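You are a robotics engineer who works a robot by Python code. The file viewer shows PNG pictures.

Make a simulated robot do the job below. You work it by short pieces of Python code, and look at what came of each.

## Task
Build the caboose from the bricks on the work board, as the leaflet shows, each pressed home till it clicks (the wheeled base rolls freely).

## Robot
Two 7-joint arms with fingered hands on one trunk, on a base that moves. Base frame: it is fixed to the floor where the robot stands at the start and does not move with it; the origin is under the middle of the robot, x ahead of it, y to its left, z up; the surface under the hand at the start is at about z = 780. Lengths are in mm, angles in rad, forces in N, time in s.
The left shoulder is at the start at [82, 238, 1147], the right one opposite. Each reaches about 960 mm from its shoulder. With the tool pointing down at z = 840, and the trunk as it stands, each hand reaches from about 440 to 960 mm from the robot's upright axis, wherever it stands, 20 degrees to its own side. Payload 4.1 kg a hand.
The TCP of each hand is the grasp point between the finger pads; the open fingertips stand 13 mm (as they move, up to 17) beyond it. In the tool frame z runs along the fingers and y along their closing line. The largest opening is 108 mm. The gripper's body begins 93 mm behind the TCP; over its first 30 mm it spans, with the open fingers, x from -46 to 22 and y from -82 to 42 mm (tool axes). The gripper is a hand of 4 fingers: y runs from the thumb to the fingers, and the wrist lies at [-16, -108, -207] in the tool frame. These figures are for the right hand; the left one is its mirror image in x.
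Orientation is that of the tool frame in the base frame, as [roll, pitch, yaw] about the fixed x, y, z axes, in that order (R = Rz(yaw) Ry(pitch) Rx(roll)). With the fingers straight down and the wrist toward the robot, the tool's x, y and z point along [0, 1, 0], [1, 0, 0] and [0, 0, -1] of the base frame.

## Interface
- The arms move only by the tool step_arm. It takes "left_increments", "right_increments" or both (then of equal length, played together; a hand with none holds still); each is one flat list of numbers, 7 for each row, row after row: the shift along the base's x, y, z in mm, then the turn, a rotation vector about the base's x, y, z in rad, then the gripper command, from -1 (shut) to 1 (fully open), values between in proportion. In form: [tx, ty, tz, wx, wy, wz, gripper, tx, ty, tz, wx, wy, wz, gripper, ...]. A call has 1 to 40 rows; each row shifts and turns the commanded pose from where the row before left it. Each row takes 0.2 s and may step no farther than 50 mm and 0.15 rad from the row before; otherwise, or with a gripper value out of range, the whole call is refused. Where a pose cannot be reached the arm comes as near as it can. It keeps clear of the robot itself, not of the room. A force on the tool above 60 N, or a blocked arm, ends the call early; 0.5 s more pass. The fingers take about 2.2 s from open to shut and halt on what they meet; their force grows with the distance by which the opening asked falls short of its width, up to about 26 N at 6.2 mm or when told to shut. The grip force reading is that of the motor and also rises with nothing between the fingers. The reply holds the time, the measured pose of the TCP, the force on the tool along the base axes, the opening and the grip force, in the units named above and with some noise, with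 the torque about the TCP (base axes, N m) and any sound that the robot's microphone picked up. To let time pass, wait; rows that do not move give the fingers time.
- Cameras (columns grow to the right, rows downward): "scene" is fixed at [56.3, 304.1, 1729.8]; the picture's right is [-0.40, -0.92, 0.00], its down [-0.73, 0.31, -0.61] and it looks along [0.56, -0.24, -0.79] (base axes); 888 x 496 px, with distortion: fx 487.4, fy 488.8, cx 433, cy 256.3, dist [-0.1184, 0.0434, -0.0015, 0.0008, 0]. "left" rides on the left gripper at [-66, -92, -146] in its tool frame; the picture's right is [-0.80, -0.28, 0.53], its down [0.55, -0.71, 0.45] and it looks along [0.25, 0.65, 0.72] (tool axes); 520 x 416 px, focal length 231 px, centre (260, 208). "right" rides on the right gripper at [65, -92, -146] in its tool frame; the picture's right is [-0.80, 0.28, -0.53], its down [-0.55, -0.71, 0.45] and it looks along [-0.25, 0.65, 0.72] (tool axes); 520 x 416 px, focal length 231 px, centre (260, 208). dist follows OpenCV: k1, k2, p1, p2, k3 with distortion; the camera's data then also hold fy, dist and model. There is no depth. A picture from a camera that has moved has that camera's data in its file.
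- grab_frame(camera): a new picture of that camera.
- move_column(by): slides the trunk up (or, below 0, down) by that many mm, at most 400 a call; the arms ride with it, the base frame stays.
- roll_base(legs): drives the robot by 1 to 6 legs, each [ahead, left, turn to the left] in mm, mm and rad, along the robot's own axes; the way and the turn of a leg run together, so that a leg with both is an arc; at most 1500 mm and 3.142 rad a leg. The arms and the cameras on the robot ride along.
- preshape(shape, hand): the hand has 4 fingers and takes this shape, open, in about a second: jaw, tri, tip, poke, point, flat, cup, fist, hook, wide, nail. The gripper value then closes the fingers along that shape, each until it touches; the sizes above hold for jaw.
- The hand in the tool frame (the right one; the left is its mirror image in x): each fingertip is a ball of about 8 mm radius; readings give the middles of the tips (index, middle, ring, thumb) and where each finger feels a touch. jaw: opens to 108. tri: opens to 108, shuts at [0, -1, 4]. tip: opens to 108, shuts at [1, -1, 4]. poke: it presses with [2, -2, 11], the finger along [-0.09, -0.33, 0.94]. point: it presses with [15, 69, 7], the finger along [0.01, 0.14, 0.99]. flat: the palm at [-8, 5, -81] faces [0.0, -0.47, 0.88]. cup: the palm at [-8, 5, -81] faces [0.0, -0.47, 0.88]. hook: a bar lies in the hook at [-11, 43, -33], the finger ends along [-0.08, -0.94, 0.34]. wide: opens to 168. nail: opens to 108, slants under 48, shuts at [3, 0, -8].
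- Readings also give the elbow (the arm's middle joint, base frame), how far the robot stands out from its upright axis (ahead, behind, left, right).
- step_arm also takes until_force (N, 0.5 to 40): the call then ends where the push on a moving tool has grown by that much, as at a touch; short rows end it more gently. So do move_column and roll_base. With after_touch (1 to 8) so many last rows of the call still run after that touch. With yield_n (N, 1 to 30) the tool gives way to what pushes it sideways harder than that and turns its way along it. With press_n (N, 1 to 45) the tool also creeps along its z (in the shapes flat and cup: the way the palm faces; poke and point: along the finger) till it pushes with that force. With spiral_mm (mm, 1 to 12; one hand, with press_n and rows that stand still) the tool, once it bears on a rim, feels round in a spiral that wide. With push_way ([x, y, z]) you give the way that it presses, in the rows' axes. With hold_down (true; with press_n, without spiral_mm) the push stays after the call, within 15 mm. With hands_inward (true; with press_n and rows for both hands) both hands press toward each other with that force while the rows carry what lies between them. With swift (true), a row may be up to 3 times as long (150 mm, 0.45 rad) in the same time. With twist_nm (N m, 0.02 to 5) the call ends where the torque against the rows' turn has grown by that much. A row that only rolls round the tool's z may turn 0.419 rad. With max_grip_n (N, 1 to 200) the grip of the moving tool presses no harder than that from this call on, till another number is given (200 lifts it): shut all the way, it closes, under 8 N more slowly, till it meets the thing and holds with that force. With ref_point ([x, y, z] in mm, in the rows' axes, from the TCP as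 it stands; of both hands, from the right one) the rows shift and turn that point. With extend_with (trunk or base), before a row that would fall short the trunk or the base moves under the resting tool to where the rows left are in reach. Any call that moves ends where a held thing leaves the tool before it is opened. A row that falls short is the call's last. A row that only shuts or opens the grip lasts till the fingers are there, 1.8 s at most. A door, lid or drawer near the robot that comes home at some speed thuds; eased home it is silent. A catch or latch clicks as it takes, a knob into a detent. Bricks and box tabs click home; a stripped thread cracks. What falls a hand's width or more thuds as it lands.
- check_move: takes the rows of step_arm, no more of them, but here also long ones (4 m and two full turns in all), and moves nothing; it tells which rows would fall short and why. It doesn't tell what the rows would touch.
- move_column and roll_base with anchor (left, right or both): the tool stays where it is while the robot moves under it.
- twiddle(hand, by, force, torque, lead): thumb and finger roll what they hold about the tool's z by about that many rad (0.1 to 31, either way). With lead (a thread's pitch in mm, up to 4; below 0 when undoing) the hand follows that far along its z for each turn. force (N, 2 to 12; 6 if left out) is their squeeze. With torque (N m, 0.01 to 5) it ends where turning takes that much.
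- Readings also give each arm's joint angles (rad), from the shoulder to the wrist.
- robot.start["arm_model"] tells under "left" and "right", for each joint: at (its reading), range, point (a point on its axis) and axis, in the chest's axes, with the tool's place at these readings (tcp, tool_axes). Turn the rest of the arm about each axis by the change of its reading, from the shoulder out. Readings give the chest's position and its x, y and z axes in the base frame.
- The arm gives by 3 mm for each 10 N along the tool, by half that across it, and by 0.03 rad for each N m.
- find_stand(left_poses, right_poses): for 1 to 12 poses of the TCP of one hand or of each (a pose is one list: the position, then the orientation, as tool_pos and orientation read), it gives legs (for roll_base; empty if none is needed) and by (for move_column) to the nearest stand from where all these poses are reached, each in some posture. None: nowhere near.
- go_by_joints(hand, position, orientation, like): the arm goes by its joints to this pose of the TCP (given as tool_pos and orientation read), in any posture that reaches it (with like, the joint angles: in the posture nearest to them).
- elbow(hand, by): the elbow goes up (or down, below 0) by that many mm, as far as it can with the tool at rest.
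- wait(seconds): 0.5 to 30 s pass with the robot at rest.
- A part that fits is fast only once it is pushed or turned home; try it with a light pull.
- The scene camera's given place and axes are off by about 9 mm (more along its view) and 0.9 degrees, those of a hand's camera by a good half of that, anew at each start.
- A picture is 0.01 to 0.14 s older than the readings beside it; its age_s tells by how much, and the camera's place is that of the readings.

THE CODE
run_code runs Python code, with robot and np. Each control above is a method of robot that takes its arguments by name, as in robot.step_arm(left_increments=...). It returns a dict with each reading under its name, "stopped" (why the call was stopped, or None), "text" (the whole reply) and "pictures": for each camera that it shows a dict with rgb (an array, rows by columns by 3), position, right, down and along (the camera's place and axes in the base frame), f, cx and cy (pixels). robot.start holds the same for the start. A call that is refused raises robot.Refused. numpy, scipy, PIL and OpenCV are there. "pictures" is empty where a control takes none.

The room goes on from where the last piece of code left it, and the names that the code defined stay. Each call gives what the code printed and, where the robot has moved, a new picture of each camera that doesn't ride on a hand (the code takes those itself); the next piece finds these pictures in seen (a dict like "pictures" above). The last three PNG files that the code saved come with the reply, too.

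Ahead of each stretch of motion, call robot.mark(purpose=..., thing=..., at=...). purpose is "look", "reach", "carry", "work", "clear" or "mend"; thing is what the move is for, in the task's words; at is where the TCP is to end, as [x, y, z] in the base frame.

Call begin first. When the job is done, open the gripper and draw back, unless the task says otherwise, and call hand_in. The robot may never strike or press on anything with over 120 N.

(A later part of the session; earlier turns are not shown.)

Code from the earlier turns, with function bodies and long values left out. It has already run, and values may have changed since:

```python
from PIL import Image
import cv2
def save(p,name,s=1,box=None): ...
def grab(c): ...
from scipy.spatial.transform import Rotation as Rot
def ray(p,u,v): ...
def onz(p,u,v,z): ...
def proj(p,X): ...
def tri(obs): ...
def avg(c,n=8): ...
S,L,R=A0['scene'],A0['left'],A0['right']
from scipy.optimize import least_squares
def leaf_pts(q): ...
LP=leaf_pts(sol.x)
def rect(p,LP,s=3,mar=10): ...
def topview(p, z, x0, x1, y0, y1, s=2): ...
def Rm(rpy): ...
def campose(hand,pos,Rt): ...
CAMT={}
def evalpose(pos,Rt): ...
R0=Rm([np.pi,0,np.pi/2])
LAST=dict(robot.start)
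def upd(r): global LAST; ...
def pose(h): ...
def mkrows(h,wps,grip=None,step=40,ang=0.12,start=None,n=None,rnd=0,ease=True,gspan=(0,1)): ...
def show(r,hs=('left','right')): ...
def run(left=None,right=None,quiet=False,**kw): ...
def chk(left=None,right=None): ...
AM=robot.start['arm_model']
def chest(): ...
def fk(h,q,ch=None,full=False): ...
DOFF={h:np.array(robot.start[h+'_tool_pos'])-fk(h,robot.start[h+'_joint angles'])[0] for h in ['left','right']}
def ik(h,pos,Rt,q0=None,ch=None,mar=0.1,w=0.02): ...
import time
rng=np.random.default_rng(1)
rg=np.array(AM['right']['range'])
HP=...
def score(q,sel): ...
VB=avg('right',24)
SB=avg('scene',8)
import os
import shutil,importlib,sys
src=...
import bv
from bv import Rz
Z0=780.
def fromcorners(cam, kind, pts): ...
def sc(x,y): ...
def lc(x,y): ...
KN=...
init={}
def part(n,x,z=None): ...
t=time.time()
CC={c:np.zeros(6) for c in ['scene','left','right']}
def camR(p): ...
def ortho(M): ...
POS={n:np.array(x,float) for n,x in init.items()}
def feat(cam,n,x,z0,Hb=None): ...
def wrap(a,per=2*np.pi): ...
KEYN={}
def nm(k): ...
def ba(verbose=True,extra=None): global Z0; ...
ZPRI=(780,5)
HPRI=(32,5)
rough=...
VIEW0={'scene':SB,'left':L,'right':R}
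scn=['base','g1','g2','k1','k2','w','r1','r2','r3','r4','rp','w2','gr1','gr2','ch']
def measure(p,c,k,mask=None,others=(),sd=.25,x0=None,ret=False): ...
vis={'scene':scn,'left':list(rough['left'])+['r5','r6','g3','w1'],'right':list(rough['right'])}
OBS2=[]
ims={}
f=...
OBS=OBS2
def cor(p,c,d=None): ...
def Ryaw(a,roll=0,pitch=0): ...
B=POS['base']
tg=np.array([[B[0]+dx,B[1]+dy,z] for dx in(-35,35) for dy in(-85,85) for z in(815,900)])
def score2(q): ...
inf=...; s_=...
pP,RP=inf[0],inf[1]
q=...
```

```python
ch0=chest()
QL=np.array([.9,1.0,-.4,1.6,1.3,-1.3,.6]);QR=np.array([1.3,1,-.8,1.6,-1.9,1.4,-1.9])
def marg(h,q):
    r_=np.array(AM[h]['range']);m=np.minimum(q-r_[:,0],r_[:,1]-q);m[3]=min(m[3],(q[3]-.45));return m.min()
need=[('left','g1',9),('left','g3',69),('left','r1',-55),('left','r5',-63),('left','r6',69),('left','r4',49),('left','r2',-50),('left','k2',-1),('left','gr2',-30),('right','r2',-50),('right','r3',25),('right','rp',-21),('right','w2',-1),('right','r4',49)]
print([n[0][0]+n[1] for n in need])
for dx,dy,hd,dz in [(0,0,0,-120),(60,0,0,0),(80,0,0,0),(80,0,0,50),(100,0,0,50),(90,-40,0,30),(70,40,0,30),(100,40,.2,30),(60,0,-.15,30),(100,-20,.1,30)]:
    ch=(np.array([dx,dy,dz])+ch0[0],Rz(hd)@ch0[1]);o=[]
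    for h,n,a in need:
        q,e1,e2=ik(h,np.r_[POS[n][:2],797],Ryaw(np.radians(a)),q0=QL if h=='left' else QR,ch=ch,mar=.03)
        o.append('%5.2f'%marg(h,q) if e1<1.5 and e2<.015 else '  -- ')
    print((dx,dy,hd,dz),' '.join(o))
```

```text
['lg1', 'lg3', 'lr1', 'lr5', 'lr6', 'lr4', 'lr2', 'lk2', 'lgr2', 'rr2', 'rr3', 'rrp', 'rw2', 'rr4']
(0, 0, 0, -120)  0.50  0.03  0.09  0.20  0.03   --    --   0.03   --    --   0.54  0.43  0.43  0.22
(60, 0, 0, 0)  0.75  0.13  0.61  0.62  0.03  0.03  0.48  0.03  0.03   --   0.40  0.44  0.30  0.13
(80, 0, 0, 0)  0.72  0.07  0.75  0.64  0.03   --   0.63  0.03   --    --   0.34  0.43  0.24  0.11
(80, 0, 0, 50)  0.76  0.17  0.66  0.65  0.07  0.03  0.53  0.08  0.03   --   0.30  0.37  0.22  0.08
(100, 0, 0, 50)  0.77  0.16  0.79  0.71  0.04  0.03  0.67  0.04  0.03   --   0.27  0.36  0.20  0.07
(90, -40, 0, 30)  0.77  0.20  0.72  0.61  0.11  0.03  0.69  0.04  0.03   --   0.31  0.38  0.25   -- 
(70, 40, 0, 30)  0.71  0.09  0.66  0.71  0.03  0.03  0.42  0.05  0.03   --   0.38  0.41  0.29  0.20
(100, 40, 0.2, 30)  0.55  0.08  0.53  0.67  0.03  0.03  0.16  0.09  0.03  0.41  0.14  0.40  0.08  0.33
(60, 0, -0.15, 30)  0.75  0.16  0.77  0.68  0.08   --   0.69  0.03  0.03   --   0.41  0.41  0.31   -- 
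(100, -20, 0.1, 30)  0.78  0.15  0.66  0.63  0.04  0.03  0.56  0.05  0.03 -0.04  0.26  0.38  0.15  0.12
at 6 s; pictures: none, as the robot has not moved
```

```python
Hb=bv.G['Hb']
# model frame: x along the car (leaflet left->right), y across (near->far), z up from the base's top
SLOT=dict(deckL=('p44',-48,0,0,0),deckM=('p24',0,0,0,90),deckR=('p44',48,0,0,0),white=('b24',0,0,6.4,90),L1=('b24',-32,0,6.4,90),R1=('b24',32,0,6.4,90),
 winN=('win',0,-24,25.6,0),winF=('win',0,24,25.6,0),L2=('b24',-32,0,25.6,90),R2=('b24',32,0,25.6,90),L3=('b24',-32,0,44.8,90),R3=('b24',32,0,44.8,90),
 roofL=('p44',-32,0,64,0),roofR=('p44',32,0,64,0),cup=('b22',0,0,70.4,0),chim=('rnd',40,-8,70.4,0),cuproof=('p24',0,0,89.6,0),lampL=('rnd',-72,-24,6.4,0),lampR=('rnd',72,24,6.4,0))
im=rect(VB,LP,6)[650:1850,1300:2650].copy()
def aff(c3,c2):
    A=np.c_[np.array(c3,float),np.ones(len(c3))];M,*_=np.linalg.lstsq(A,np.array(c2,float),rcond=None);print(np.abs(A@M-c2).max());return M
def drawm(M,names):
    for n in names:
        k,x,y,z,a=SLOT[n];nx,ny,h=bv.KIND[k]
        if k=='rnd':
            for zz in(z,z+h):
                t=np.linspace(0,2*np.pi,20);c=np.c_[x+8*np.cos(t),y+8*np.sin(t),t*0+zz,t*0+1]@M;cv2.polylines(im,[c.round().astype(np.int32)],True,(0,255,255),1)
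            continue
        c=bv.corners((-nx*8,-ny*8,0),(nx*8,ny*8,h))@Rz(np.radians(a)).T+[x,y,z];u=(np.c_[c,np.ones(8)]@M).round().astype(int)
        for i in range(8):
            for j in(1,2,4):
                if not i&j: cv2.line(im,tuple(u[i].tolist()),tuple(u[i|j].tolist()),(0,255,255),1)
M=aff([(-64,-32,70.4),(64,-32,70.4),(64,32,70.4),(48,-32,6.4),(-48,-32,6.4),(80,32,6.4)],[(170,693),(464,801),(565,725),(428,937),(208,857),(602,896)])
drawm(M,['cup','chim','cuproof','lampL','lampR','winN'])
save(im,'z1.png',2,(100,560,680,1080))
```

```text
2.5033112582781314
at 6 s; pictures: z1.png
```

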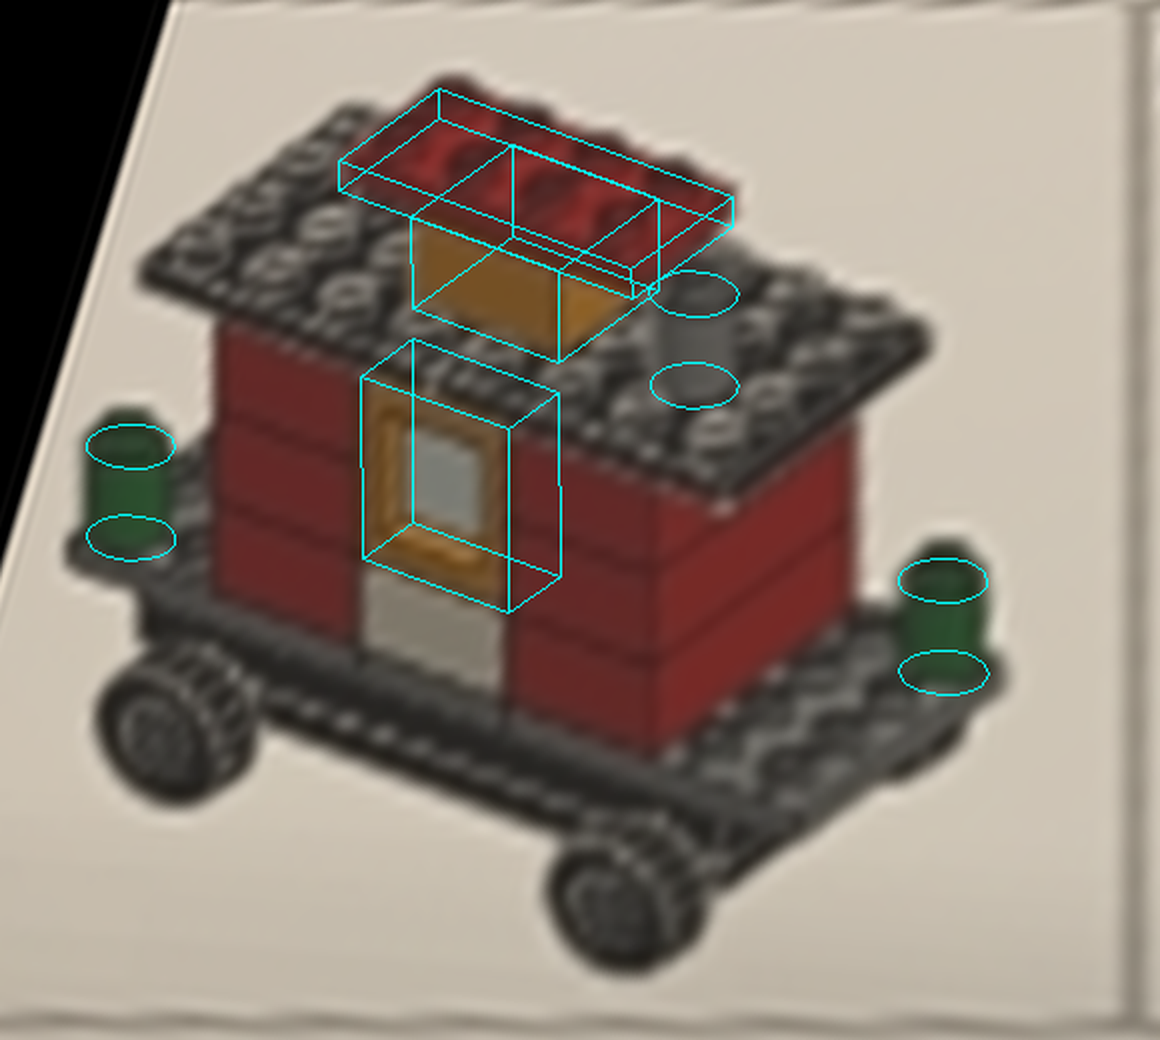

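```python
Mx=np.diag([-1.,1,1])
Rr_=np.array([CAMT['right'][k] for k in('right','down','along')]).T
Rl_=np.array([CAMT['left'][k] for k in('right','down','along')]).T
Rb_=Rm(LAST['right_orientation']).T@camR(grab('right'))
Rn=ortho(Rr_+Rb_+Mx@Rl_@Mx)
MNT={'right':(np.array([65.5,-91.8,-146.2]),Rn),'left':(np.array([-65.5,-91.8,-146.2]),Mx@Rn@Mx)}
def toolof(p,h):
    Rt=ortho(camR(p))@MNT[h][1].T;return np.array(p['position'],float)-Rt@MNT[h][0],Rt
def pose(h): return toolof(grab(h),h)
def ypr(Rt): return np.degrees(Rot.from_matrix(Rt@R0.T).as_euler('ZXY'))
for h in ('left','right'):
    p,Rt=pose(h);print(h,p,LAST[h+'_tool_pos'],Rot.from_matrix(Rt@Rm(LAST[h+'_orientation']).T).as_rotvec()*1000)
tp=pP-[60,0,0]
robot.mark(purpose='clear',thing='leaflet',at=[float(x) for x in tp])
r=run(right=mkrows('right',[(tp,RP)]))
VC=avg('right',10);print(pose('right')[0],tp)
robot.mark(purpose='reach',thing='bricks on the work board',at=[float(x) for x in pP])
r=upd(robot.roll_base(legs=[[60,0,0]]));print(r['text'])
VD=avg('right',10);LD=avg('left',10);SD=avg('scene',10);print(pose('right')[0],pose('left')[0])
save(VD,'z1.png',2)
```

```text
left [ 539.92  377.46 1078.23] [539.4, 377.1, 1078.9] [ 1.07 -0.55  1.35]
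right [ 788.8  -568.18  862.58] [788.8, -566.5, 861.4] [-1.21 -1.14  1.11]
t 8.9 stopped: None
  right pos [549.8, -287.1, 919.4] ori [3.017, -0.122, 1.869] F [-1.0, 0.1, 0.6] T [0.0, -0.02, -0.02] w 107.6 gf 0.2
   right joints allow a turn about the tool's z of : [5.934, -0.175]
[ 550.24 -288.32  918.4 ] [ 549.97 -291.98  917.69]
time: 10.5
left_tool_pos: [601.7, 378.3, 1078.6]
left_orientation: [-3.14, 0.001, 1.568]
left_wrist_force: [0.5, 0.3, -0.1]
left_ft_torque: [0.01, 0.0, 0.01]
left_grip_width: 107.6
left_grip_force: 0.1
left_shape: jaw
left_fingertips: [[-9.0, 60.1, 4.3], [10.1, 61.7, 4.2], [27.5, 61.4, -0.6], [6.9, -60.4, 2.3]]
left_joint angles: [0.592, 1.349, -0.079, 2.325, 1.26, -1.653, 0.909]
left_elbow: [279.5, 595.7, 1108.5]
right_tool_pos: [611.4, -289.1, 920.2]
right_orientation: [3.019, -0.124, 1.866]
right_wrist_force: [0.2, -1.0, 0.6]
right_ft_torque: [0.0, -0.03, 0.01]
right_grip_width: 107.6
right_grip_force: 0.1
right_shape: jaw
right_fingertips: [[9.5, 61.4, 4.8], [-9.2, 62.2, 4.7], [-27.8, 61.8, 0.0], [-6.6, -61.1, 2.4]]
right_joint angles: [0.716, 1.506, -0.744, 2.049, -1.878, 0.766, -2.543]
right_elbow: [265.6, -605.7, 1152.4]
trunk travel left (down, up): [-648.0, 292.0]
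robot x, y, heading: [61.5, 2.4, -0.007]
stands out: [631.0, 289.0, 676.0, 675.0]
chest position: [67.2, 0.7, 1141.1]
chest axes: [[1.0, -0.0018, -0.0025], [0.0018, 1.0, 0.0], [0.0025, 0.0, 1.0]]
[ 613.61 -288.23  918.66] [ 601.88  376.95 1079.92]
at 11 s; pictures: scene, z1.png
```

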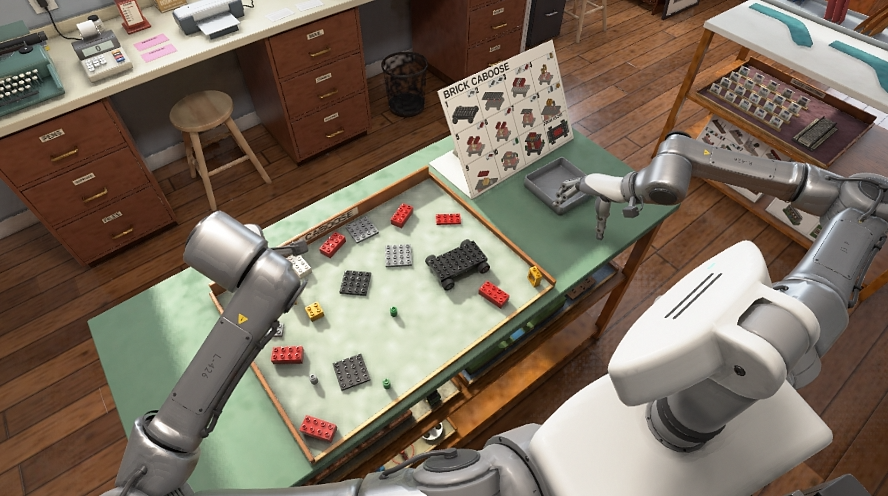

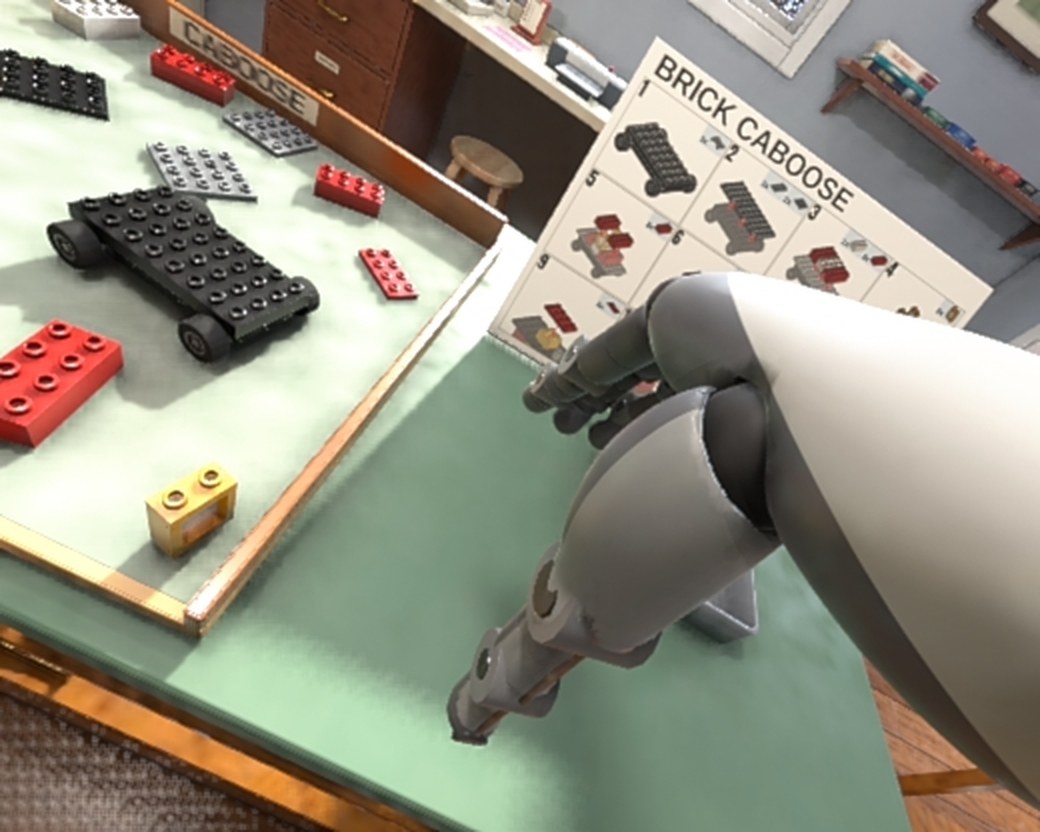

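```python
def polymask(pts,mirror=False):
    m=np.zeros((416,520),np.uint8);cv2.fillPoly(m,[np.array(pts,np.int32)],1)
    return m[:,::-1].copy() if mirror else m
# generous outline of the hand for any opening
GEN=[(258,195),(300,150),(330,132),(365,130),(520,168),(520,416),(440,350),(385,280),(330,340),(245,378),(218,362),(215,250)]
HM={'right':polymask(GEN),'left':polymask(GEN,True)}
ONB=[n for n in POS]   # keys lying on the board
def addview(p,c,keys=None,skip=(),mask=None,img=None,sd=.25):
    cam=cor(p,c);ims=[];H,W=p['rgb'].shape[:2];mask=HM.get(c) if mask is None else mask;got=[]
    for k in (keys or ONB):
        if k in skip: continue
        pt=part(nm(k),POS[k]);X=np.concatenate([bv.bounds(q) for q in bv.prims(pt[0])])@pt[1].T+pt[2]
        if ((X-cam['position'])@cam['along']).min()<30: continue
        uv=bv.proj(cam,X)
        if uv.min()<1 or uv[:,0].max()>W-2 or uv[:,1].max()>H-2: continue
        if mask is not None and mask[uv[:,1].astype(int),uv[:,0].astype(int)].any(): continue
        oth=[part(nm(j),POS[j]) for j in ONB if j!=k and np.linalg.norm(POS[j][:2]-POS[k][:2])<130]
        f=measure(p,c,k,sd=sd,others=oth)
        if f is None: continue
        OBS.append(f['obs']);got.append((k,(f['x']-POS[k]).round(2).tolist()))
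        ims.append(bv.overlay(f['cam'],[part(nm(k),f['x'])],s=4))
    if img and ims: save(bv.tile(ims),img)
    print(c,got)
addview(VC,'right',img='z1.png');addview(VD,'right',img='z2.png');addview(LD,'left',img='z3.png');addview(SD,'scene',keys=['r6','y'])
s=ba()
```

```text
right [('base', [3.8, -0.82, 0.0]), ('g1', [1.89, -2.1, 0.0]), ('g2', [2.94, -0.45, -0.0]), ('k1', [1.58, -3.6, -0.01]), ('w', [0.01, -4.58, 0.01]), ('r1', [1.26, -3.27, -0.01]), ('r2', [2.3, -0.85, -0.02]), ('r3', [3.83, 0.69, 0.0]), ('rp', [3.3, 0.96, -0.01]), ('w2', [2.17, -0.22, 0.1])]
right [('base', [4.76, 0.55, 0.0]), ('g1', [4.64, 0.19, 0.0]), ('g2', [4.44, 0.97, -0.0]), ('r1', [4.05, -0.23, -0.01]), ('r2', [4.74, 1.38, -0.0]), ('rp', [4.88, 2.06, -0.0]), ('w2', [2.26, 0.12, 0.11])]
left [('g1', [-3.69, 2.11, 0.01]), ('g2', [-0.33, 1.29, -0.0]), ('k1', [-0.09, 1.81, -0.0]), ('k2', [-0.34, 1.72, 0.0]), ('w', [0.31, 2.09, 0.0]), ('r1', [-0.02, 2.02, -0.0]), ('r2', [0.01, 1.5, 0.0]), ('r6', [-0.59, 1.85, -0.01]), ('y', [0.01, 1.67, 0.01]), ('w1', [-1.2, 1.58, 0.0]), ('gr1', [-0.15, 1.3, 0.0]), ('ch', [-1.96, -1.16, 0.0])]
scene [('r6', [-0.4, 0.12, -0.01]), ('y', [-0.19, 0.12, 0.01])]
scene mrad [ 6.37 -7.34 -3.22] mm [ 0.8  -3.1   1.36] sd [2.85 2.77 2.2 ] [3.45 3.56 3.52]
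left mrad [ -5.46  -3.9  -16.29] mm [-2.5   6.54 -4.04] sd [2.38 3.   2.11] [2.16 2.83 2.07]
right mrad [ 11.97 -10.87  -9.18] mm [-0.32 -0.78  8.94] sd [1.45 2.53 1.74] [2.42 1.92 2.1 ]
Z0 787.23 (2.44) Hb 32.18 (0.52) rms [1.12 1.17 0.58]
  big scene w2 [ 2.64  0.23 -2.88]
  big right rp [-0.68 -2.65  0.07]
  big right w2 [ 0.16  3.44 -2.91]
  big right base [ 1.53 -2.57 -0.3 ]
  big left g1 [-1.54 -4.3   0.52]
  big left ch [-6.06 -1.2   0.  ]
at 11 s; pictures: z1.png, z2.png, z3.png
```

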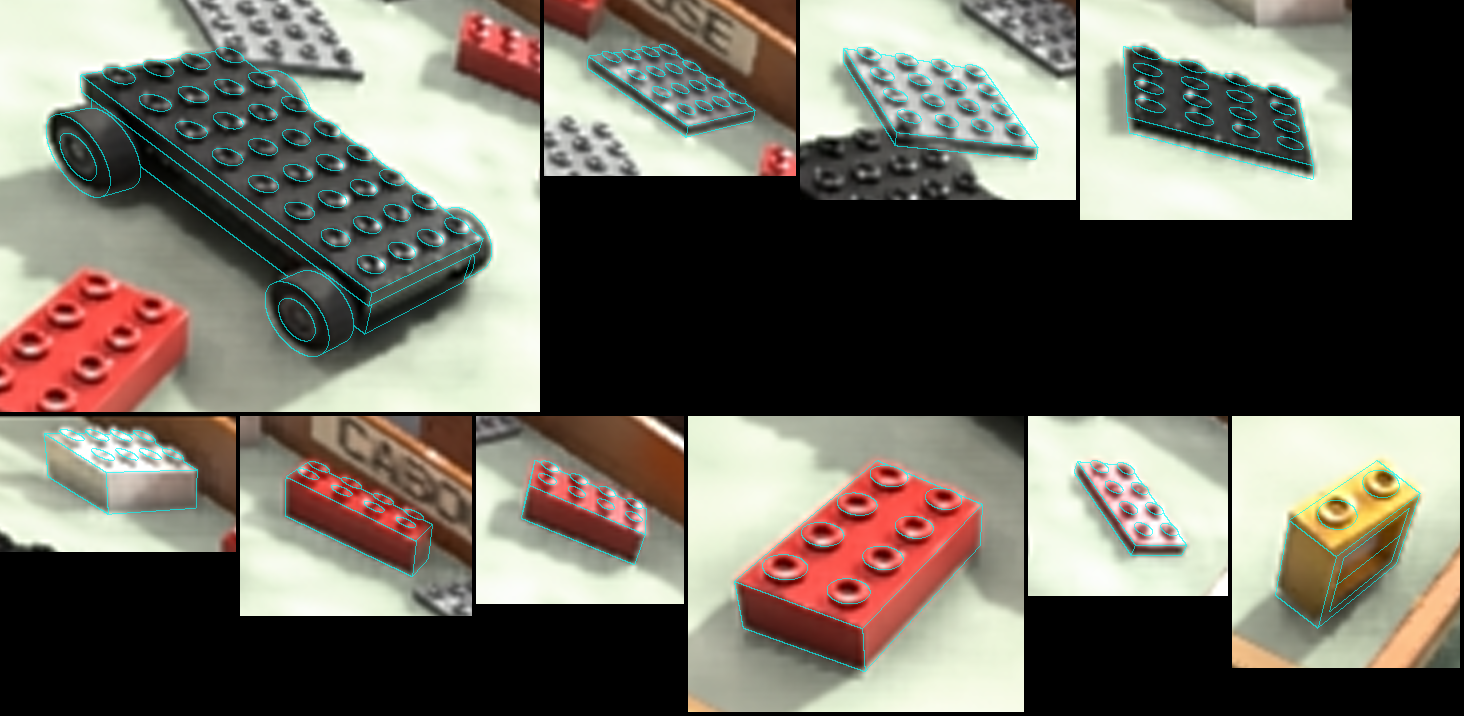

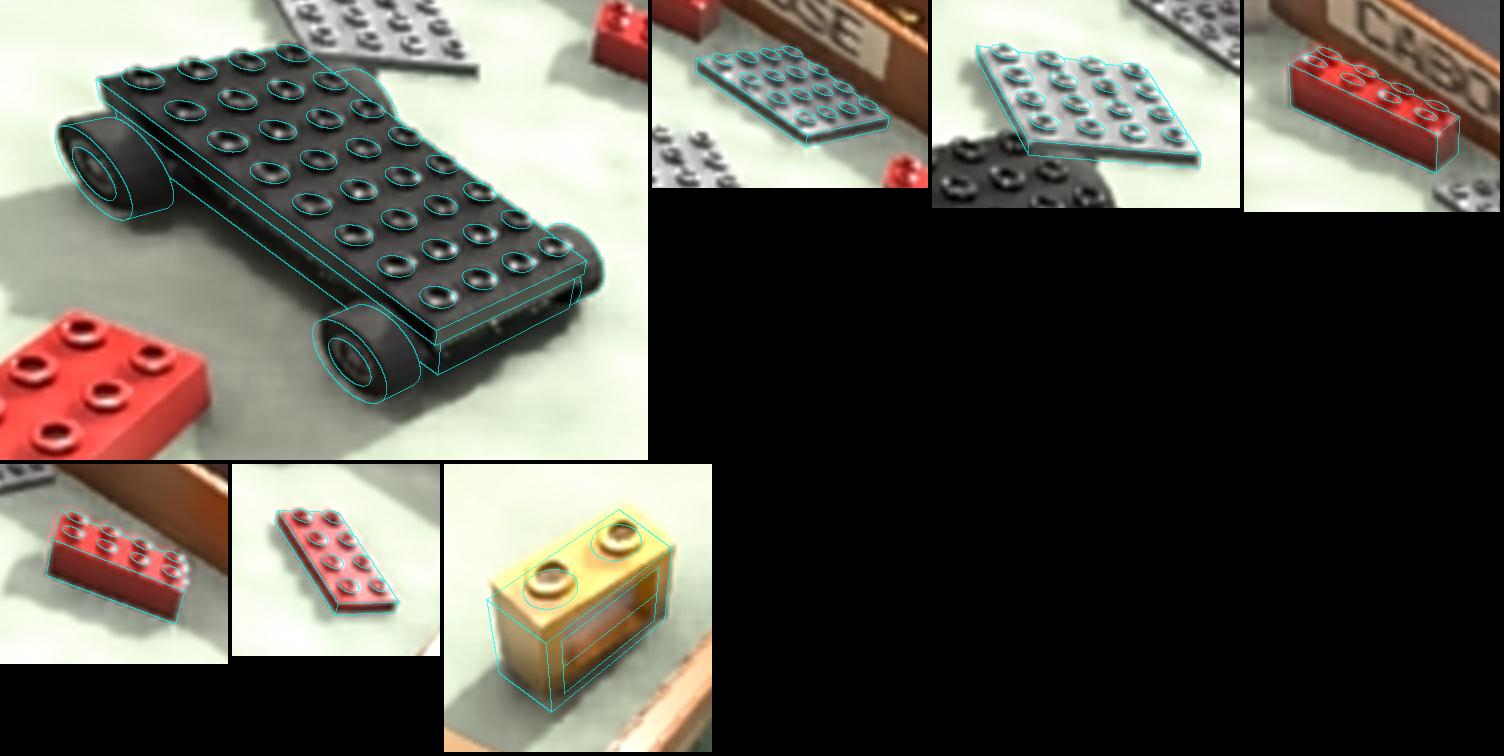

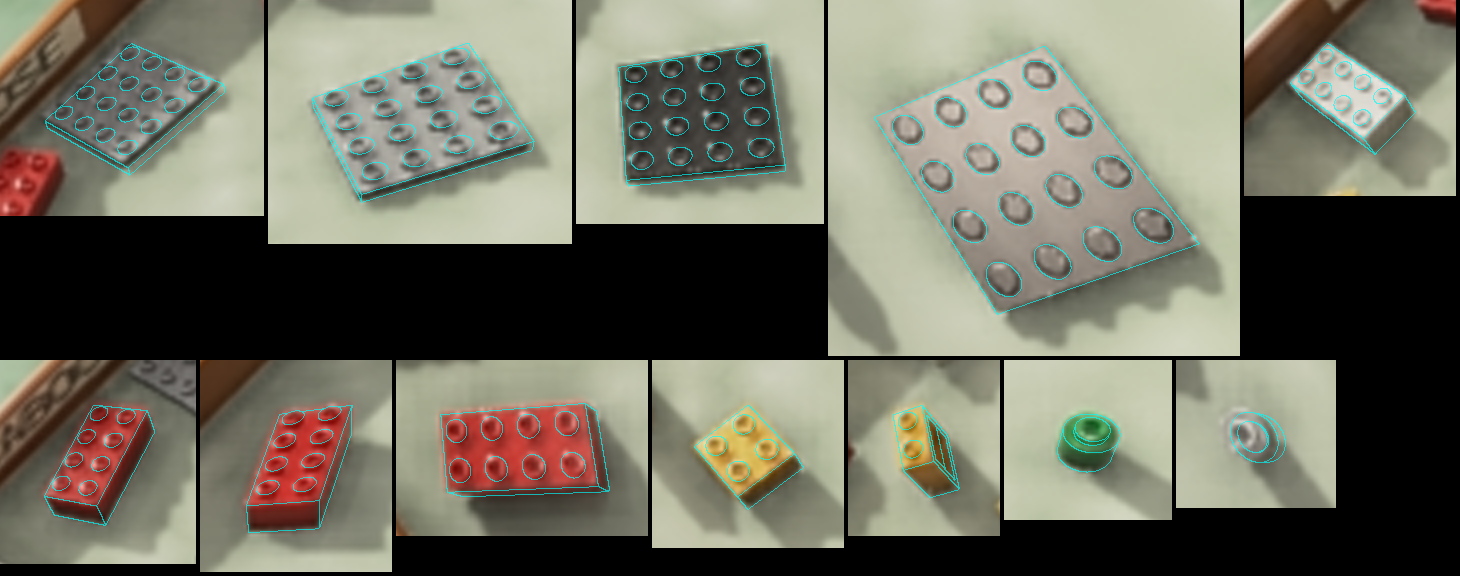

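```python
from scipy.sparse import lil_matrix
PRE={id(L),id(R),id(VC)}   # hand views taken before the base moved
ODO=np.zeros(3);VN={}
def vcam(p,c,d=None,vn=None,odo=None):
    q=cor(p,c,d);odo=ODO if odo is None else odo
    if id(p) in PRE:
        Q=Rz(odo[2]);q['position']=Q@q['position']+[odo[0],odo[1],0]
        for k in('right','down','along'): q[k]=Q@q[k]
    if vn is not None:
        Q=Rot.from_rotvec(vn[:3]).as_matrix();q['position']=q['position']+vn[3:]
        for k in('right','down','along'): q[k]=Q@q[k]
    return q
TOUCH=[]  # (measured board z, sd)
VSD=np.array([.001]*3+[.5]*3)
def ba(verbose=True):
    global Z0,ODO
    keys=sorted({o[2] for o in OBS});cams=['scene','left','right'];views={}
    for i,o in enumerate(OBS): views.setdefault(id(o[0]),[]).append(i)
    hv=[v for v in views if OBS[views[v][0]][1]!='scene']
    x0=np.r_[np.concatenate([CC[c] for c in cams]),Z0,bv.G['Hb'],ODO,np.concatenate([POS[k] for k in keys]),np.concatenate([VN.get(v,np.zeros(6)) for v in hv])]
    ki={k:23+3*i for i,k in enumerate(keys)};vi={v:23+3*len(keys)+6*i for i,v in enumerate(hv)};N=len(OBS)
    K=np.array([ki[o[2]] for o in OBS]);isb=np.array([KN[nm(o[2])]=='base' for o in OBS]);isr=np.array([KN[nm(o[2])]=='rnd' for o in OBS])
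    hh=np.array([12 if KN[nm(o[2])]=='rnd' else bv.KIND[KN[nm(o[2])]][2] for o in OBS],float)
    UV=np.array([o[3] for o in OBS]);AN=np.array([o[4] for o in OBS]);SDp=np.array([o[5] for o in OBS]);SDa=np.array([o[6] for o in OBS])
    psd=np.r_[[.011,.011,.011,6,6,9],[.007,.007,.007,3.5,3.5,4.5],[.007,.007,.007,3.5,3.5,4.5],ZPRI[1],HPRI[1],2,2,.004];pm=np.r_[np.zeros(18),ZPRI[0],HPRI[0],0,0,0]
    def f(x):
        r=np.zeros((N,3));C=np.stack([x[K],x[K+1],x[18]+hh+isb*x[19]],1);E=np.stack([np.cos(x[K+2]),np.sin(x[K+2]),0*hh],1)*10
        for v,ii in views.items():
            p,c=OBS[ii[0]][:2];j=6*cams.index(c);cam=vcam(p,c,x[j:j+6],x[vi[v]:vi[v]+6] if v in vi else None,x[20:23])
            uv=bv.proj(cam,np.r_[C[ii],C[ii]+E[ii],C[ii]-E[ii]]).reshape(3,-1,2);d=uv[1]-uv[2]
            r[ii,:2]=(uv[0]-UV[ii])/SDp[ii,None];r[ii,2]=wrap(np.arctan2(d[:,1],d[:,0])-AN[ii])/SDa[ii]
        r[isr,2]=x[K+2][isr]
        return np.r_[r.ravel(),(x[:23]-pm)/psd,x[23+3*len(keys):]/np.tile(VSD,len(hv))]
    x=x0.copy();scl=np.r_[np.tile([.01]*3+[3]*3,3),3,3,2,2,.004,np.tile([2,2,.02],len(keys)),np.tile(VSD,len(hv))]
    for it in range(5):
        r=f(x);J=np.zeros((len(r),len(x)))
        for i in range(23):
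            xx=x.copy();xx[i]+=scl[i]*1e-3;J[:,i]=(f(xx)-r)/1e-3
        for a in range(3):
            xx=x.copy();ix=23+3*np.arange(len(keys))+a;xx[ix]+=scl[ix]*1e-3;d=(f(xx)-r)/1e-3
            J[np.arange(3*N),np.repeat(K,3)+a]=d[:3*N]
        for a in range(6):
            xx=x.copy();ix=np.array([vi[v] for v in hv])+a;xx[ix]+=scl[ix]*1e-3;d=(f(xx)-r)/1e-3
            for m,v in enumerate(hv):
                rows=(3*np.array(views[v])[:,None]+np.arange(3)).ravel();J[rows,vi[v]+a]=d[rows];J[3*N+23+6*m+a,vi[v]+a]=1
        w=np.ones(len(r));w[:3*N]=1/(1+(r[:3*N]/(2.5 if it else 20))**2)
        Hh=J.T@(J*w[:,None])+1e-6*np.eye(len(x));x=x-np.linalg.solve(Hh,J.T@(w*r))*scl
    sd=np.sqrt(np.diag(np.linalg.inv(Hh)))*scl
    for i,c in enumerate(cams): CC[c]=x[6*i:6*i+6].copy()
    Z0=x[18];bv.G['Hb']=x[19];ODO=x[20:23].copy()
    for k in keys: POS[k]=x[ki[k]:ki[k]+3].copy()
    for v in hv: VN[v]=x[vi[v]:vi[v]+6].copy()
    rr_=f(x)[:3*N].reshape(-1,3)
    if verbose:
        for i,c in enumerate(cams): print(c,'mrad',CC[c][:3]*1000,'mm',CC[c][3:],'sd',sd[6*i:6*i+3]*1000,sd[6*i+3:6*i+6])
        print('Z0 %.2f (%.2f) Hb %.2f (%.2f)'%(Z0,sd[18],x[19],sd[19]),'odo',ODO*[1,1,1000],'rms',np.sqrt((rr_**2).mean(0)),'view noise',np.sqrt(np.mean([VN[v]**2 for v in hv],0))*[1000,1000,1000,1,1,1])
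        print('big:',[(o[1],o[2],r_.round(1).tolist()) for o,r_ in zip(OBS,rr_) if np.abs(r_).max()>3])
def measure(p,c,k,mask=None,others=(),sd=.25,x0=None,sigs=(1.5,1.,.7,.7,.7,.7)):
    cam=vcam(p,c,vn=VN.get(id(p)));n=nm(k);x0=POS[k] if x0 is None else x0
    mm=np.linalg.norm(cam['position']-np.r_[x0[:2],Z0])/cam['f']*.35
    if KN[n]=='rnd':
        f=bv.fit(cam,lambda x:[part(n,np.r_[x,0])],x0[:2],[mm,mm],mask=mask,others=others,sigs=sigs)
        if f: f['x']=np.r_[f['x'],0]
    else: f=bv.fit(cam,lambda x:[part(n,x)],x0,[mm,mm,mm/25],mask=mask,others=others,sigs=sigs)
    if f is None: return None
    if KN[n] in('win','rnd'): sd=sd*2
    u,a=feat(cam,n,f['x'],Z0);hl=bv.KIND[KN[n]][0]*8/(mm/.35)
    f['obs']=(p,c,k,u,a,sd,max(sd*.8/hl,.004));f['cam']=cam
    return f
ba()
def remeasure(sel=None):
    for i,o in enumerate(OBS):
        k=o[2]
        if sel and not sel(o): continue
        oth=[part(nm(j),POS[j]) for j in ONB if j!=k and np.linalg.norm(POS[j][:2]-POS[k][:2])<130]
        f=measure(o[0],o[1],k,others=oth,sigs=(.8,.7,.7,.7))
        if f: OBS[i]=f['obs']
remeasure();ba()
def tipsimg(p,h,tips,s=4,roi=(200,150,340,400)):
    cam=cor(p,h);pos,Rt=toolof(p,h);X=pos+np.array(tips)@Rt.T;uv=bv.proj(cam,X)
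    im=np.array(Image.fromarray(p['rgb']).crop(roi).resize(((roi[2]-roi[0])*s,(roi[3]-roi[1])*s),Image.BICUBIC))
    for x,u in zip(X,uv):
        d=x-cam['position'];d/=np.linalg.norm(d);a=np.cross(d,[0,0,1.3]+d[::-1]);a/=np.linalg.norm(a);b=np.cross(d,a);t=np.linspace(0,2*np.pi,40)
        c=bv.proj(cam,x+8*(np.cos(t)[:,None]*a+np.sin(t)[:,None]*b));cv2.polylines(im,[((c-roi[:2]+.5)*s).round().astype(np.int32)],True,(255,255,0),1)
    return im
save(bv.tile([tipsimg(LD,'left',LAST['left_fingertips'],roi=(180,150,320,400)),tipsimg(VD,'right',LAST['right_fingertips'])]),'z1.png')
```

```text
scene mrad [ 4.98 -1.95  5.15] mm [-3.17 -5.63  0.97] sd [2.72 3.14 3.09] [3.81 3.39 4.56]
left mrad [-0.42  0.11 -7.46] mm [-3.21  3.64 -2.18] sd [2.94 3.17 2.79] [2.39 2.5  2.57]
right mrad [ 7.75 -6.24 -1.29] mm [-1.28  0.82  8.79] sd [1.97 3.02 2.66] [2.38 2.23 2.58]
Z0 786.75 (2.28) Hb 32.20 (0.48) odo [-0.03 -0.12  0.33] rms [1.12 0.92 0.59] view noise [0.49 0.63 0.33 0.28 0.3  0.22]
big: [('scene', 'w2', [1.8, -0.0, -3.0]), ('right', 'w2', [0.1, 2.9, -3.1]), ('left', 'g1', [-2.2, -3.6, 0.5]), ('left', 'ch', [-8.0, -0.6, 0.0])]
scene mrad [ 6.94 -2.22  5.02] mm [-3.54 -4.14  2.51] sd [2.9  3.23 3.17] [3.9  3.58 4.63]
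left mrad [-1.31  0.22 -8.55] mm [-3.38  2.99 -2.38] sd [3.1  3.26 2.81] [2.4  2.54 2.59]
right mrad [ 9.47 -4.39 -0.67] mm [-1.68  1.25  8.31] sd [2.05 3.06 2.67] [2.4  2.28 2.63]
Z0 787.66 (2.31) Hb 31.73 (0.49) odo [0.17 0.03 0.59] rms [0.34 0.46 0.33] view noise [0.39 0.52 0.38 0.26 0.23 0.18]
big: []
at 11 s; pictures: z1.png
```

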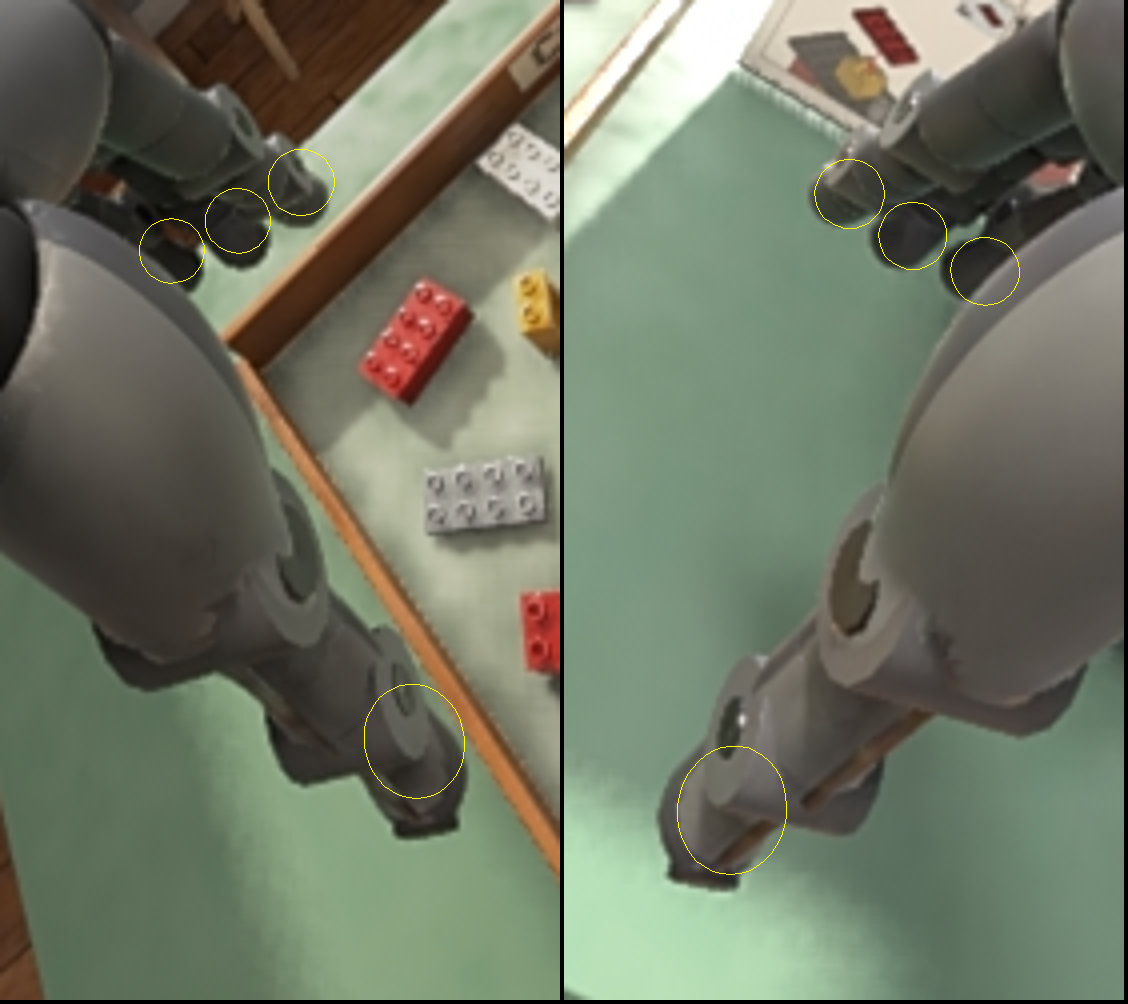

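```python
def gam(p,g=.55):
    q=dict(p);q['rgb']=(255*(p['rgb']/255.)**g).astype(np.uint8);return q
save(bv.tile([tipsimg(gam(LD),'left',LAST['left_fingertips'],s=10,roi=(205,175,275,235)),tipsimg(gam(VD),'right',LAST['right_fingertips'],s=10,roi=(250,175,320,235)),
 tipsimg(gam(LD),'left',LAST['left_fingertips'],s=10,roi=(245,305,315,375)),tipsimg(gam(VD),'right',LAST['right_fingertips'],s=10,roi=(210,310,280,380))]),'z1.png')
```

```text
at 11 s; pictures: z1.png
```

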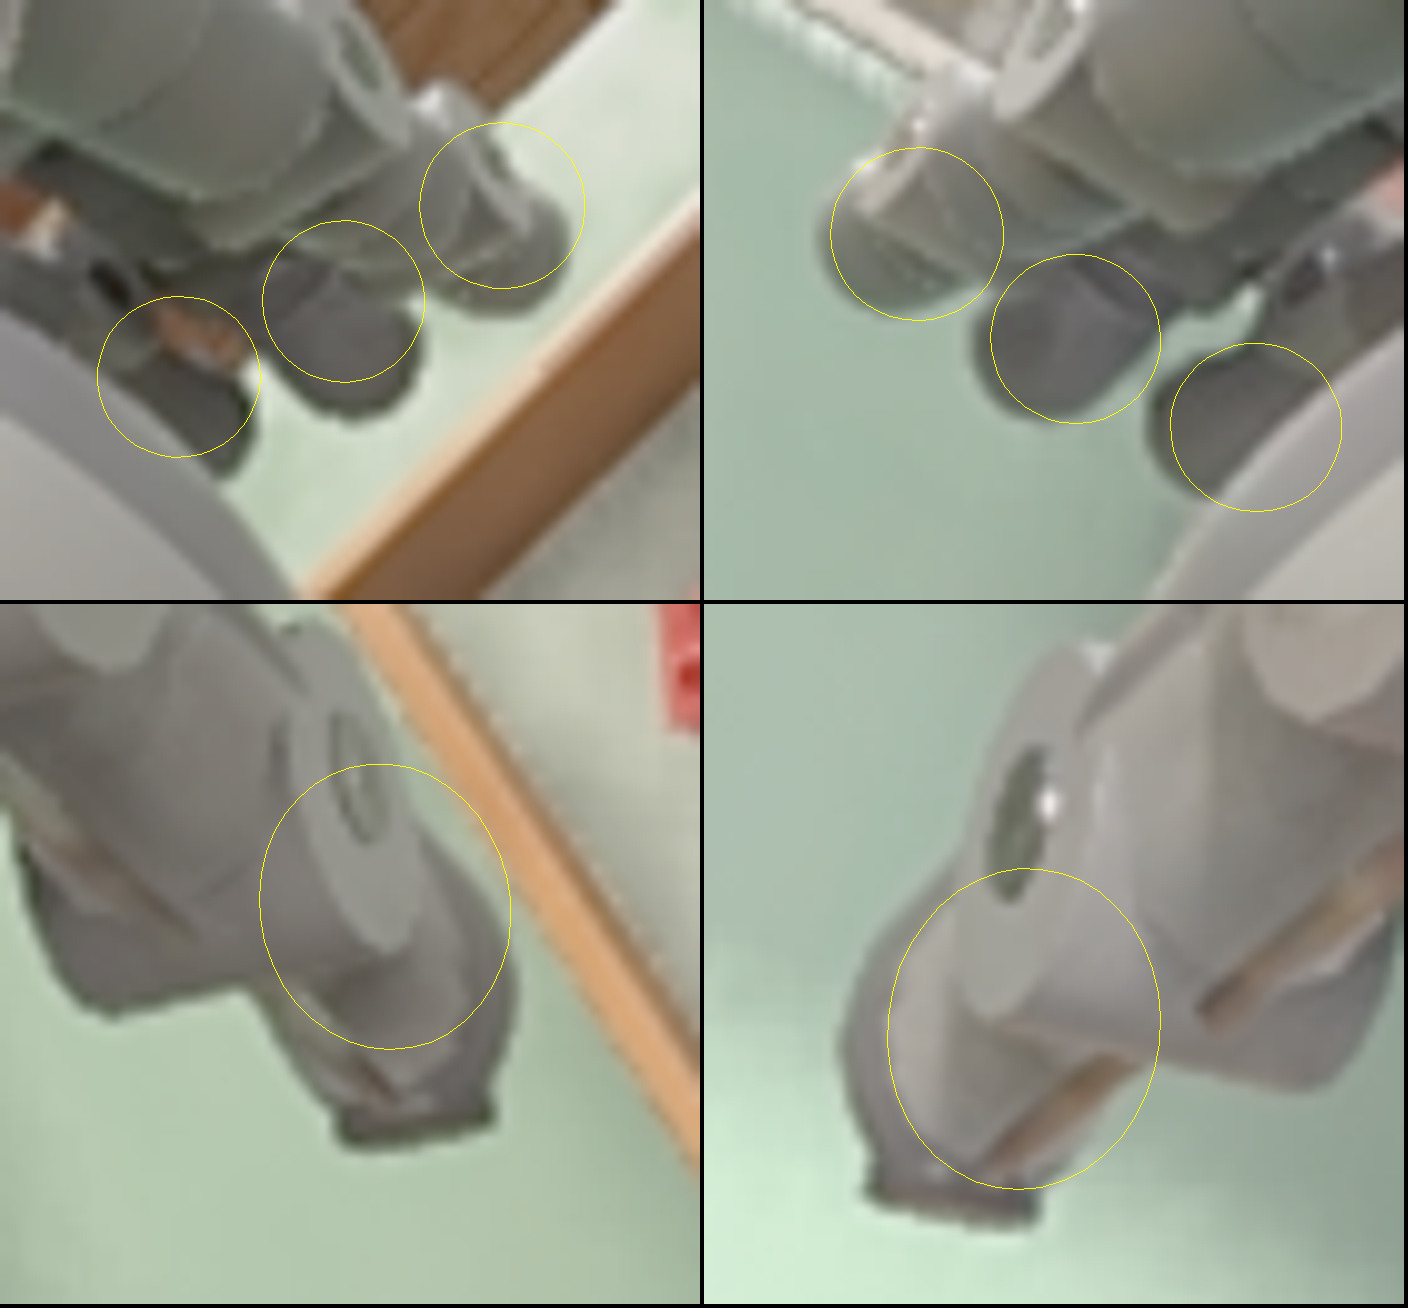

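```python
import inspect
TIPO={'left':np.array([[254.2,199.0],[239.8,209.2],[284.5,343.6]])-.5,'right':np.array([[269.6,198.8],[284.8,209.3],[236.8,355.1]])-.5}
TIP3={h:np.array(LAST[h+'_fingertips'])[[0,1,3]] for h in TIPO}
def mcam(h,d=None):
    R_=MNT[h][1];return cor(dict(position=MNT[h][0],right=R_[:,0],down=R_[:,1],along=R_[:,2],f=230.9,cx=260,cy=208),h,d)
def extra(x):
    e={h:bv.proj(mcam(h,x[j:j+6]),TIP3[h])-TIPO[h] for h,j in(('left',6),('right',12))};e['left'][:,0]*=-1
    return np.r_[((e['left']-e['right'])/np.array([[.6],[.6],[1.]])).ravel(),((e['left']+e['right'])/2/np.array([[1.5],[1.5],[4]])).ravel()]
def ba(verbose=True):
    global Z0,ODO
    keys=sorted({o[2] for o in OBS});cams=['scene','left','right'];views={}
    for i,o in enumerate(OBS): views.setdefault(id(o[0]),[]).append(i)
    hv=[v for v in views if OBS[views[v][0]][1]!='scene']
    x0=np.r_[np.concatenate([CC[c] for c in cams]),Z0,bv.G['Hb'],ODO,np.concatenate([POS[k] for k in keys]),np.concatenate([VN.get(v,np.zeros(6)) for v in hv])]
    ki={k:23+3*i for i,k in enumerate(keys)};vi={v:23+3*len(keys)+6*i for i,v in enumerate(hv)};N=len(OBS)
    K=np.array([ki[o[2]] for o in OBS]);isb=np.array([KN[nm(o[2])]=='base' for o in OBS]);isr=np.array([KN[nm(o[2])]=='rnd' for o in OBS])
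    hh=np.array([12 if KN[nm(o[2])]=='rnd' else bv.KIND[KN[nm(o[2])]][2] for o in OBS],float)
    UV=np.array([o[3] for o in OBS]);AN=np.array([o[4] for o in OBS]);SDp=np.array([o[5] for o in OBS]);SDa=np.array([o[6] for o in OBS])
    psd=np.r_[[.011,.011,.011,6,6,9],[.007,.007,.007,3.5,3.5,4.5],[.007,.007,.007,3.5,3.5,4.5],ZPRI[1],HPRI[1],1,1,.002];pm=np.r_[np.zeros(18),ZPRI[0],HPRI[0],0,0,0]
    def f(x):
        r=np.zeros((N,3));C=np.stack([x[K],x[K+1],x[18]+hh+isb*x[19]],1);E=np.stack([np.cos(x[K+2]),np.sin(x[K+2]),0*hh],1)*10
        for v,ii in views.items():
            p,c=OBS[ii[0]][:2];j=6*cams.index(c);cam=vcam(p,c,x[j:j+6],x[vi[v]:vi[v]+6] if v in vi else None,x[20:23])
            uv=bv.proj(cam,np.r_[C[ii],C[ii]+E[ii],C[ii]-E[ii]]).reshape(3,-1,2);d=uv[1]-uv[2]
            r[ii,:2]=(uv[0]-UV[ii])/SDp[ii,None];r[ii,2]=wrap(np.arctan2(d[:,1],d[:,0])-AN[ii])/SDa[ii]
        r[isr,2]=x[K+2][isr]
        return np.r_[r.ravel(),(x[:23]-pm)/psd,x[23+3*len(keys):]/np.tile(VSD,len(hv)),extra(x)]
    x=x0.copy();scl=np.r_[np.tile([.01]*3+[3]*3,3),3,3,2,2,.004,np.tile([2,2,.02],len(keys)),np.tile(VSD,len(hv))]
    for it in range(5):
        r=f(x);J=np.zeros((len(r),len(x)))
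        for i in range(23):
            xx=x.copy();xx[i]+=scl[i]*1e-3;J[:,i]=(f(xx)-r)/1e-3
        for a in range(3):
            xx=x.copy();ix=23+3*np.arange(len(keys))+a;xx[ix]+=scl[ix]*1e-3;d=(f(xx)-r)/1e-3
            J[np.arange(3*N),np.repeat(K,3)+a]=d[:3*N]
        for a in range(6):
            xx=x.copy();ix=np.array([vi[v] for v in hv])+a;xx[ix]+=scl[ix]*1e-3;d=(f(xx)-r)/1e-3
            for m,v in enumerate(hv):
                rows=(3*np.array(views[v])[:,None]+np.arange(3)).ravel();J[rows,vi[v]+a]=d[rows];J[3*N+23+6*m+a,vi[v]+a]=1
        w=np.ones(len(r));w[:3*N]=1/(1+(r[:3*N]/(2.5 if it else 20))**2)
        Hh=J.T@(J*w[:,None])+1e-6*np.eye(len(x));x=x-np.linalg.solve(Hh,J.T@(w*r))*scl
    sd=np.sqrt(np.diag(np.linalg.inv(Hh)))*scl
    for i,c in enumerate(cams): CC[c]=x[6*i:6*i+6].copy()
    Z0=x[18];bv.G['Hb']=x[19];ODO=x[20:23].copy()
    for k in keys: POS[k]=x[ki[k]:ki[k]+3].copy()
    for v in hv: VN[v]=x[vi[v]:vi[v]+6].copy()
    rr_=f(x)[:3*N].reshape(-1,3)
    if verbose:
        for i,c in enumerate(cams): print(c,'mrad',CC[c][:3]*1000,'mm',CC[c][3:],'sd',sd[6*i:6*i+3]*1000,sd[6*i+3:6*i+6])
        print('Z0 %.2f (%.2f) Hb %.2f (%.2f)'%(Z0,sd[18],x[19],sd[19]),'odo',ODO*[1,1,1000],'rms',np.sqrt((rr_**2).mean(0)),'view noise',np.sqrt(np.mean([VN[v]**2 for v in hv],0))*[1000,1000,1000,1,1,1])
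        print('big:',[(o[1],o[2],r_.round(1).tolist()) for o,r_ in zip(OBS,rr_) if np.abs(r_).max()>3],'tips',extra(x))
ZPRI=(784,6)
ba()
for n in ['base','g1','g2','g3']: print(n,POS[n][:2],np.degrees(POS[n][2]))
robot.mark(purpose='reach',thing='grey 4x4 plate',at=[float(POS['g2'][0]),float(POS['g2'][1]),float(Z0+15)])
r=upd(robot.preshape(shape='tri',hand='left'));print(r['text'])
```

```text
scene mrad [ 7.24 -1.62  6.62] mm [-3.15 -6.49  3.7 ] sd [2.81 2.99 1.92] [3.43 3.21 2.78]
left mrad [-1.    0.98 -7.22] mm [-3.36 -0.55 -2.18] sd [2.72 2.84 1.64] [1.05 1.02 1.89]
right mrad [ 9.16 -2.89  0.58] mm [0.11 0.86 8.49] sd [1.61 2.21 1.61] [0.91 0.94 1.76]
Z0 789.18 (1.49) Hb 31.66 (0.49) odo [0.26 0.1  0.55] rms [0.36 0.46 0.33] view noise [0.4  0.59 0.38 0.34 0.24 0.18]
big: [] tips [-0.19  0.63  1.08 -0.47 -0.81 -0.64 -0.46  0.06  0.25 -0.19  0.39 -0.66]
base [684.04 -22.94] -84.47601651207374
g1 [889.4  149.27] -79.94872629444119
g2 [773.45  93.65] -109.18717982778304
g3 [693.3  433.57] -111.0353515931146
time: 11.4
left_tool_pos: [603.8, 377.3, 1078.3]
left_orientation: [-3.138, 0.001, 1.568]
left_wrist_force: [-0.2, 0.1, 0.4]
left_ft_torque: [0.0, -0.02, -0.02]
left_grip_width: 105.3
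left_grip_force: 0.0
left_shape: tri
left_fingertips: [[-9.6, 60.8, 3.8], [10.1, 61.7, 4.2], [27.5, -7.6, -57.7], [6.9, -60.4, 2.3]]
left_joint angles: [0.593, 1.349, -0.08, 2.325, 1.258, -1.653, 0.909]
left_elbow: [278.2, 594.3, 1105.5]
right_tool_pos: [613.2, -288.6, 919.6]
right_orientation: [3.021, -0.124, 1.865]
right_wrist_force: [-0.2, -0.5, 0.4]
right_ft_torque: [-0.04, -0.02, -0.03]
right_grip_width: 107.6
right_grip_force: 0.1
right_shape: jaw
right_fingertips: [[9.5, 61.4, 4.8], [-9.2, 62.2, 4.7], [-27.8, 61.8, 0.0], [-6.6, -61.1, 2.4]]
right_joint angles: [0.716, 1.504, -0.744, 2.047, -1.878, 0.768, -2.543]
right_elbow: [265.6, -605.7, 1152.4]
trunk travel left (down, up): [-648.0, 292.0]
robot x, y, heading: [61.3, 2.4, -0.007]
stands out: [632.0, 289.0, 676.0, 675.0]
chest position: [67.7, 0.7, 1141.0]
chest axes: [[1.0, -0.0018, -0.0031], [0.0018, 1.0, 0.0], [0.0031, 0.0, 1.0]]
at 11 s; pictures: scene
```

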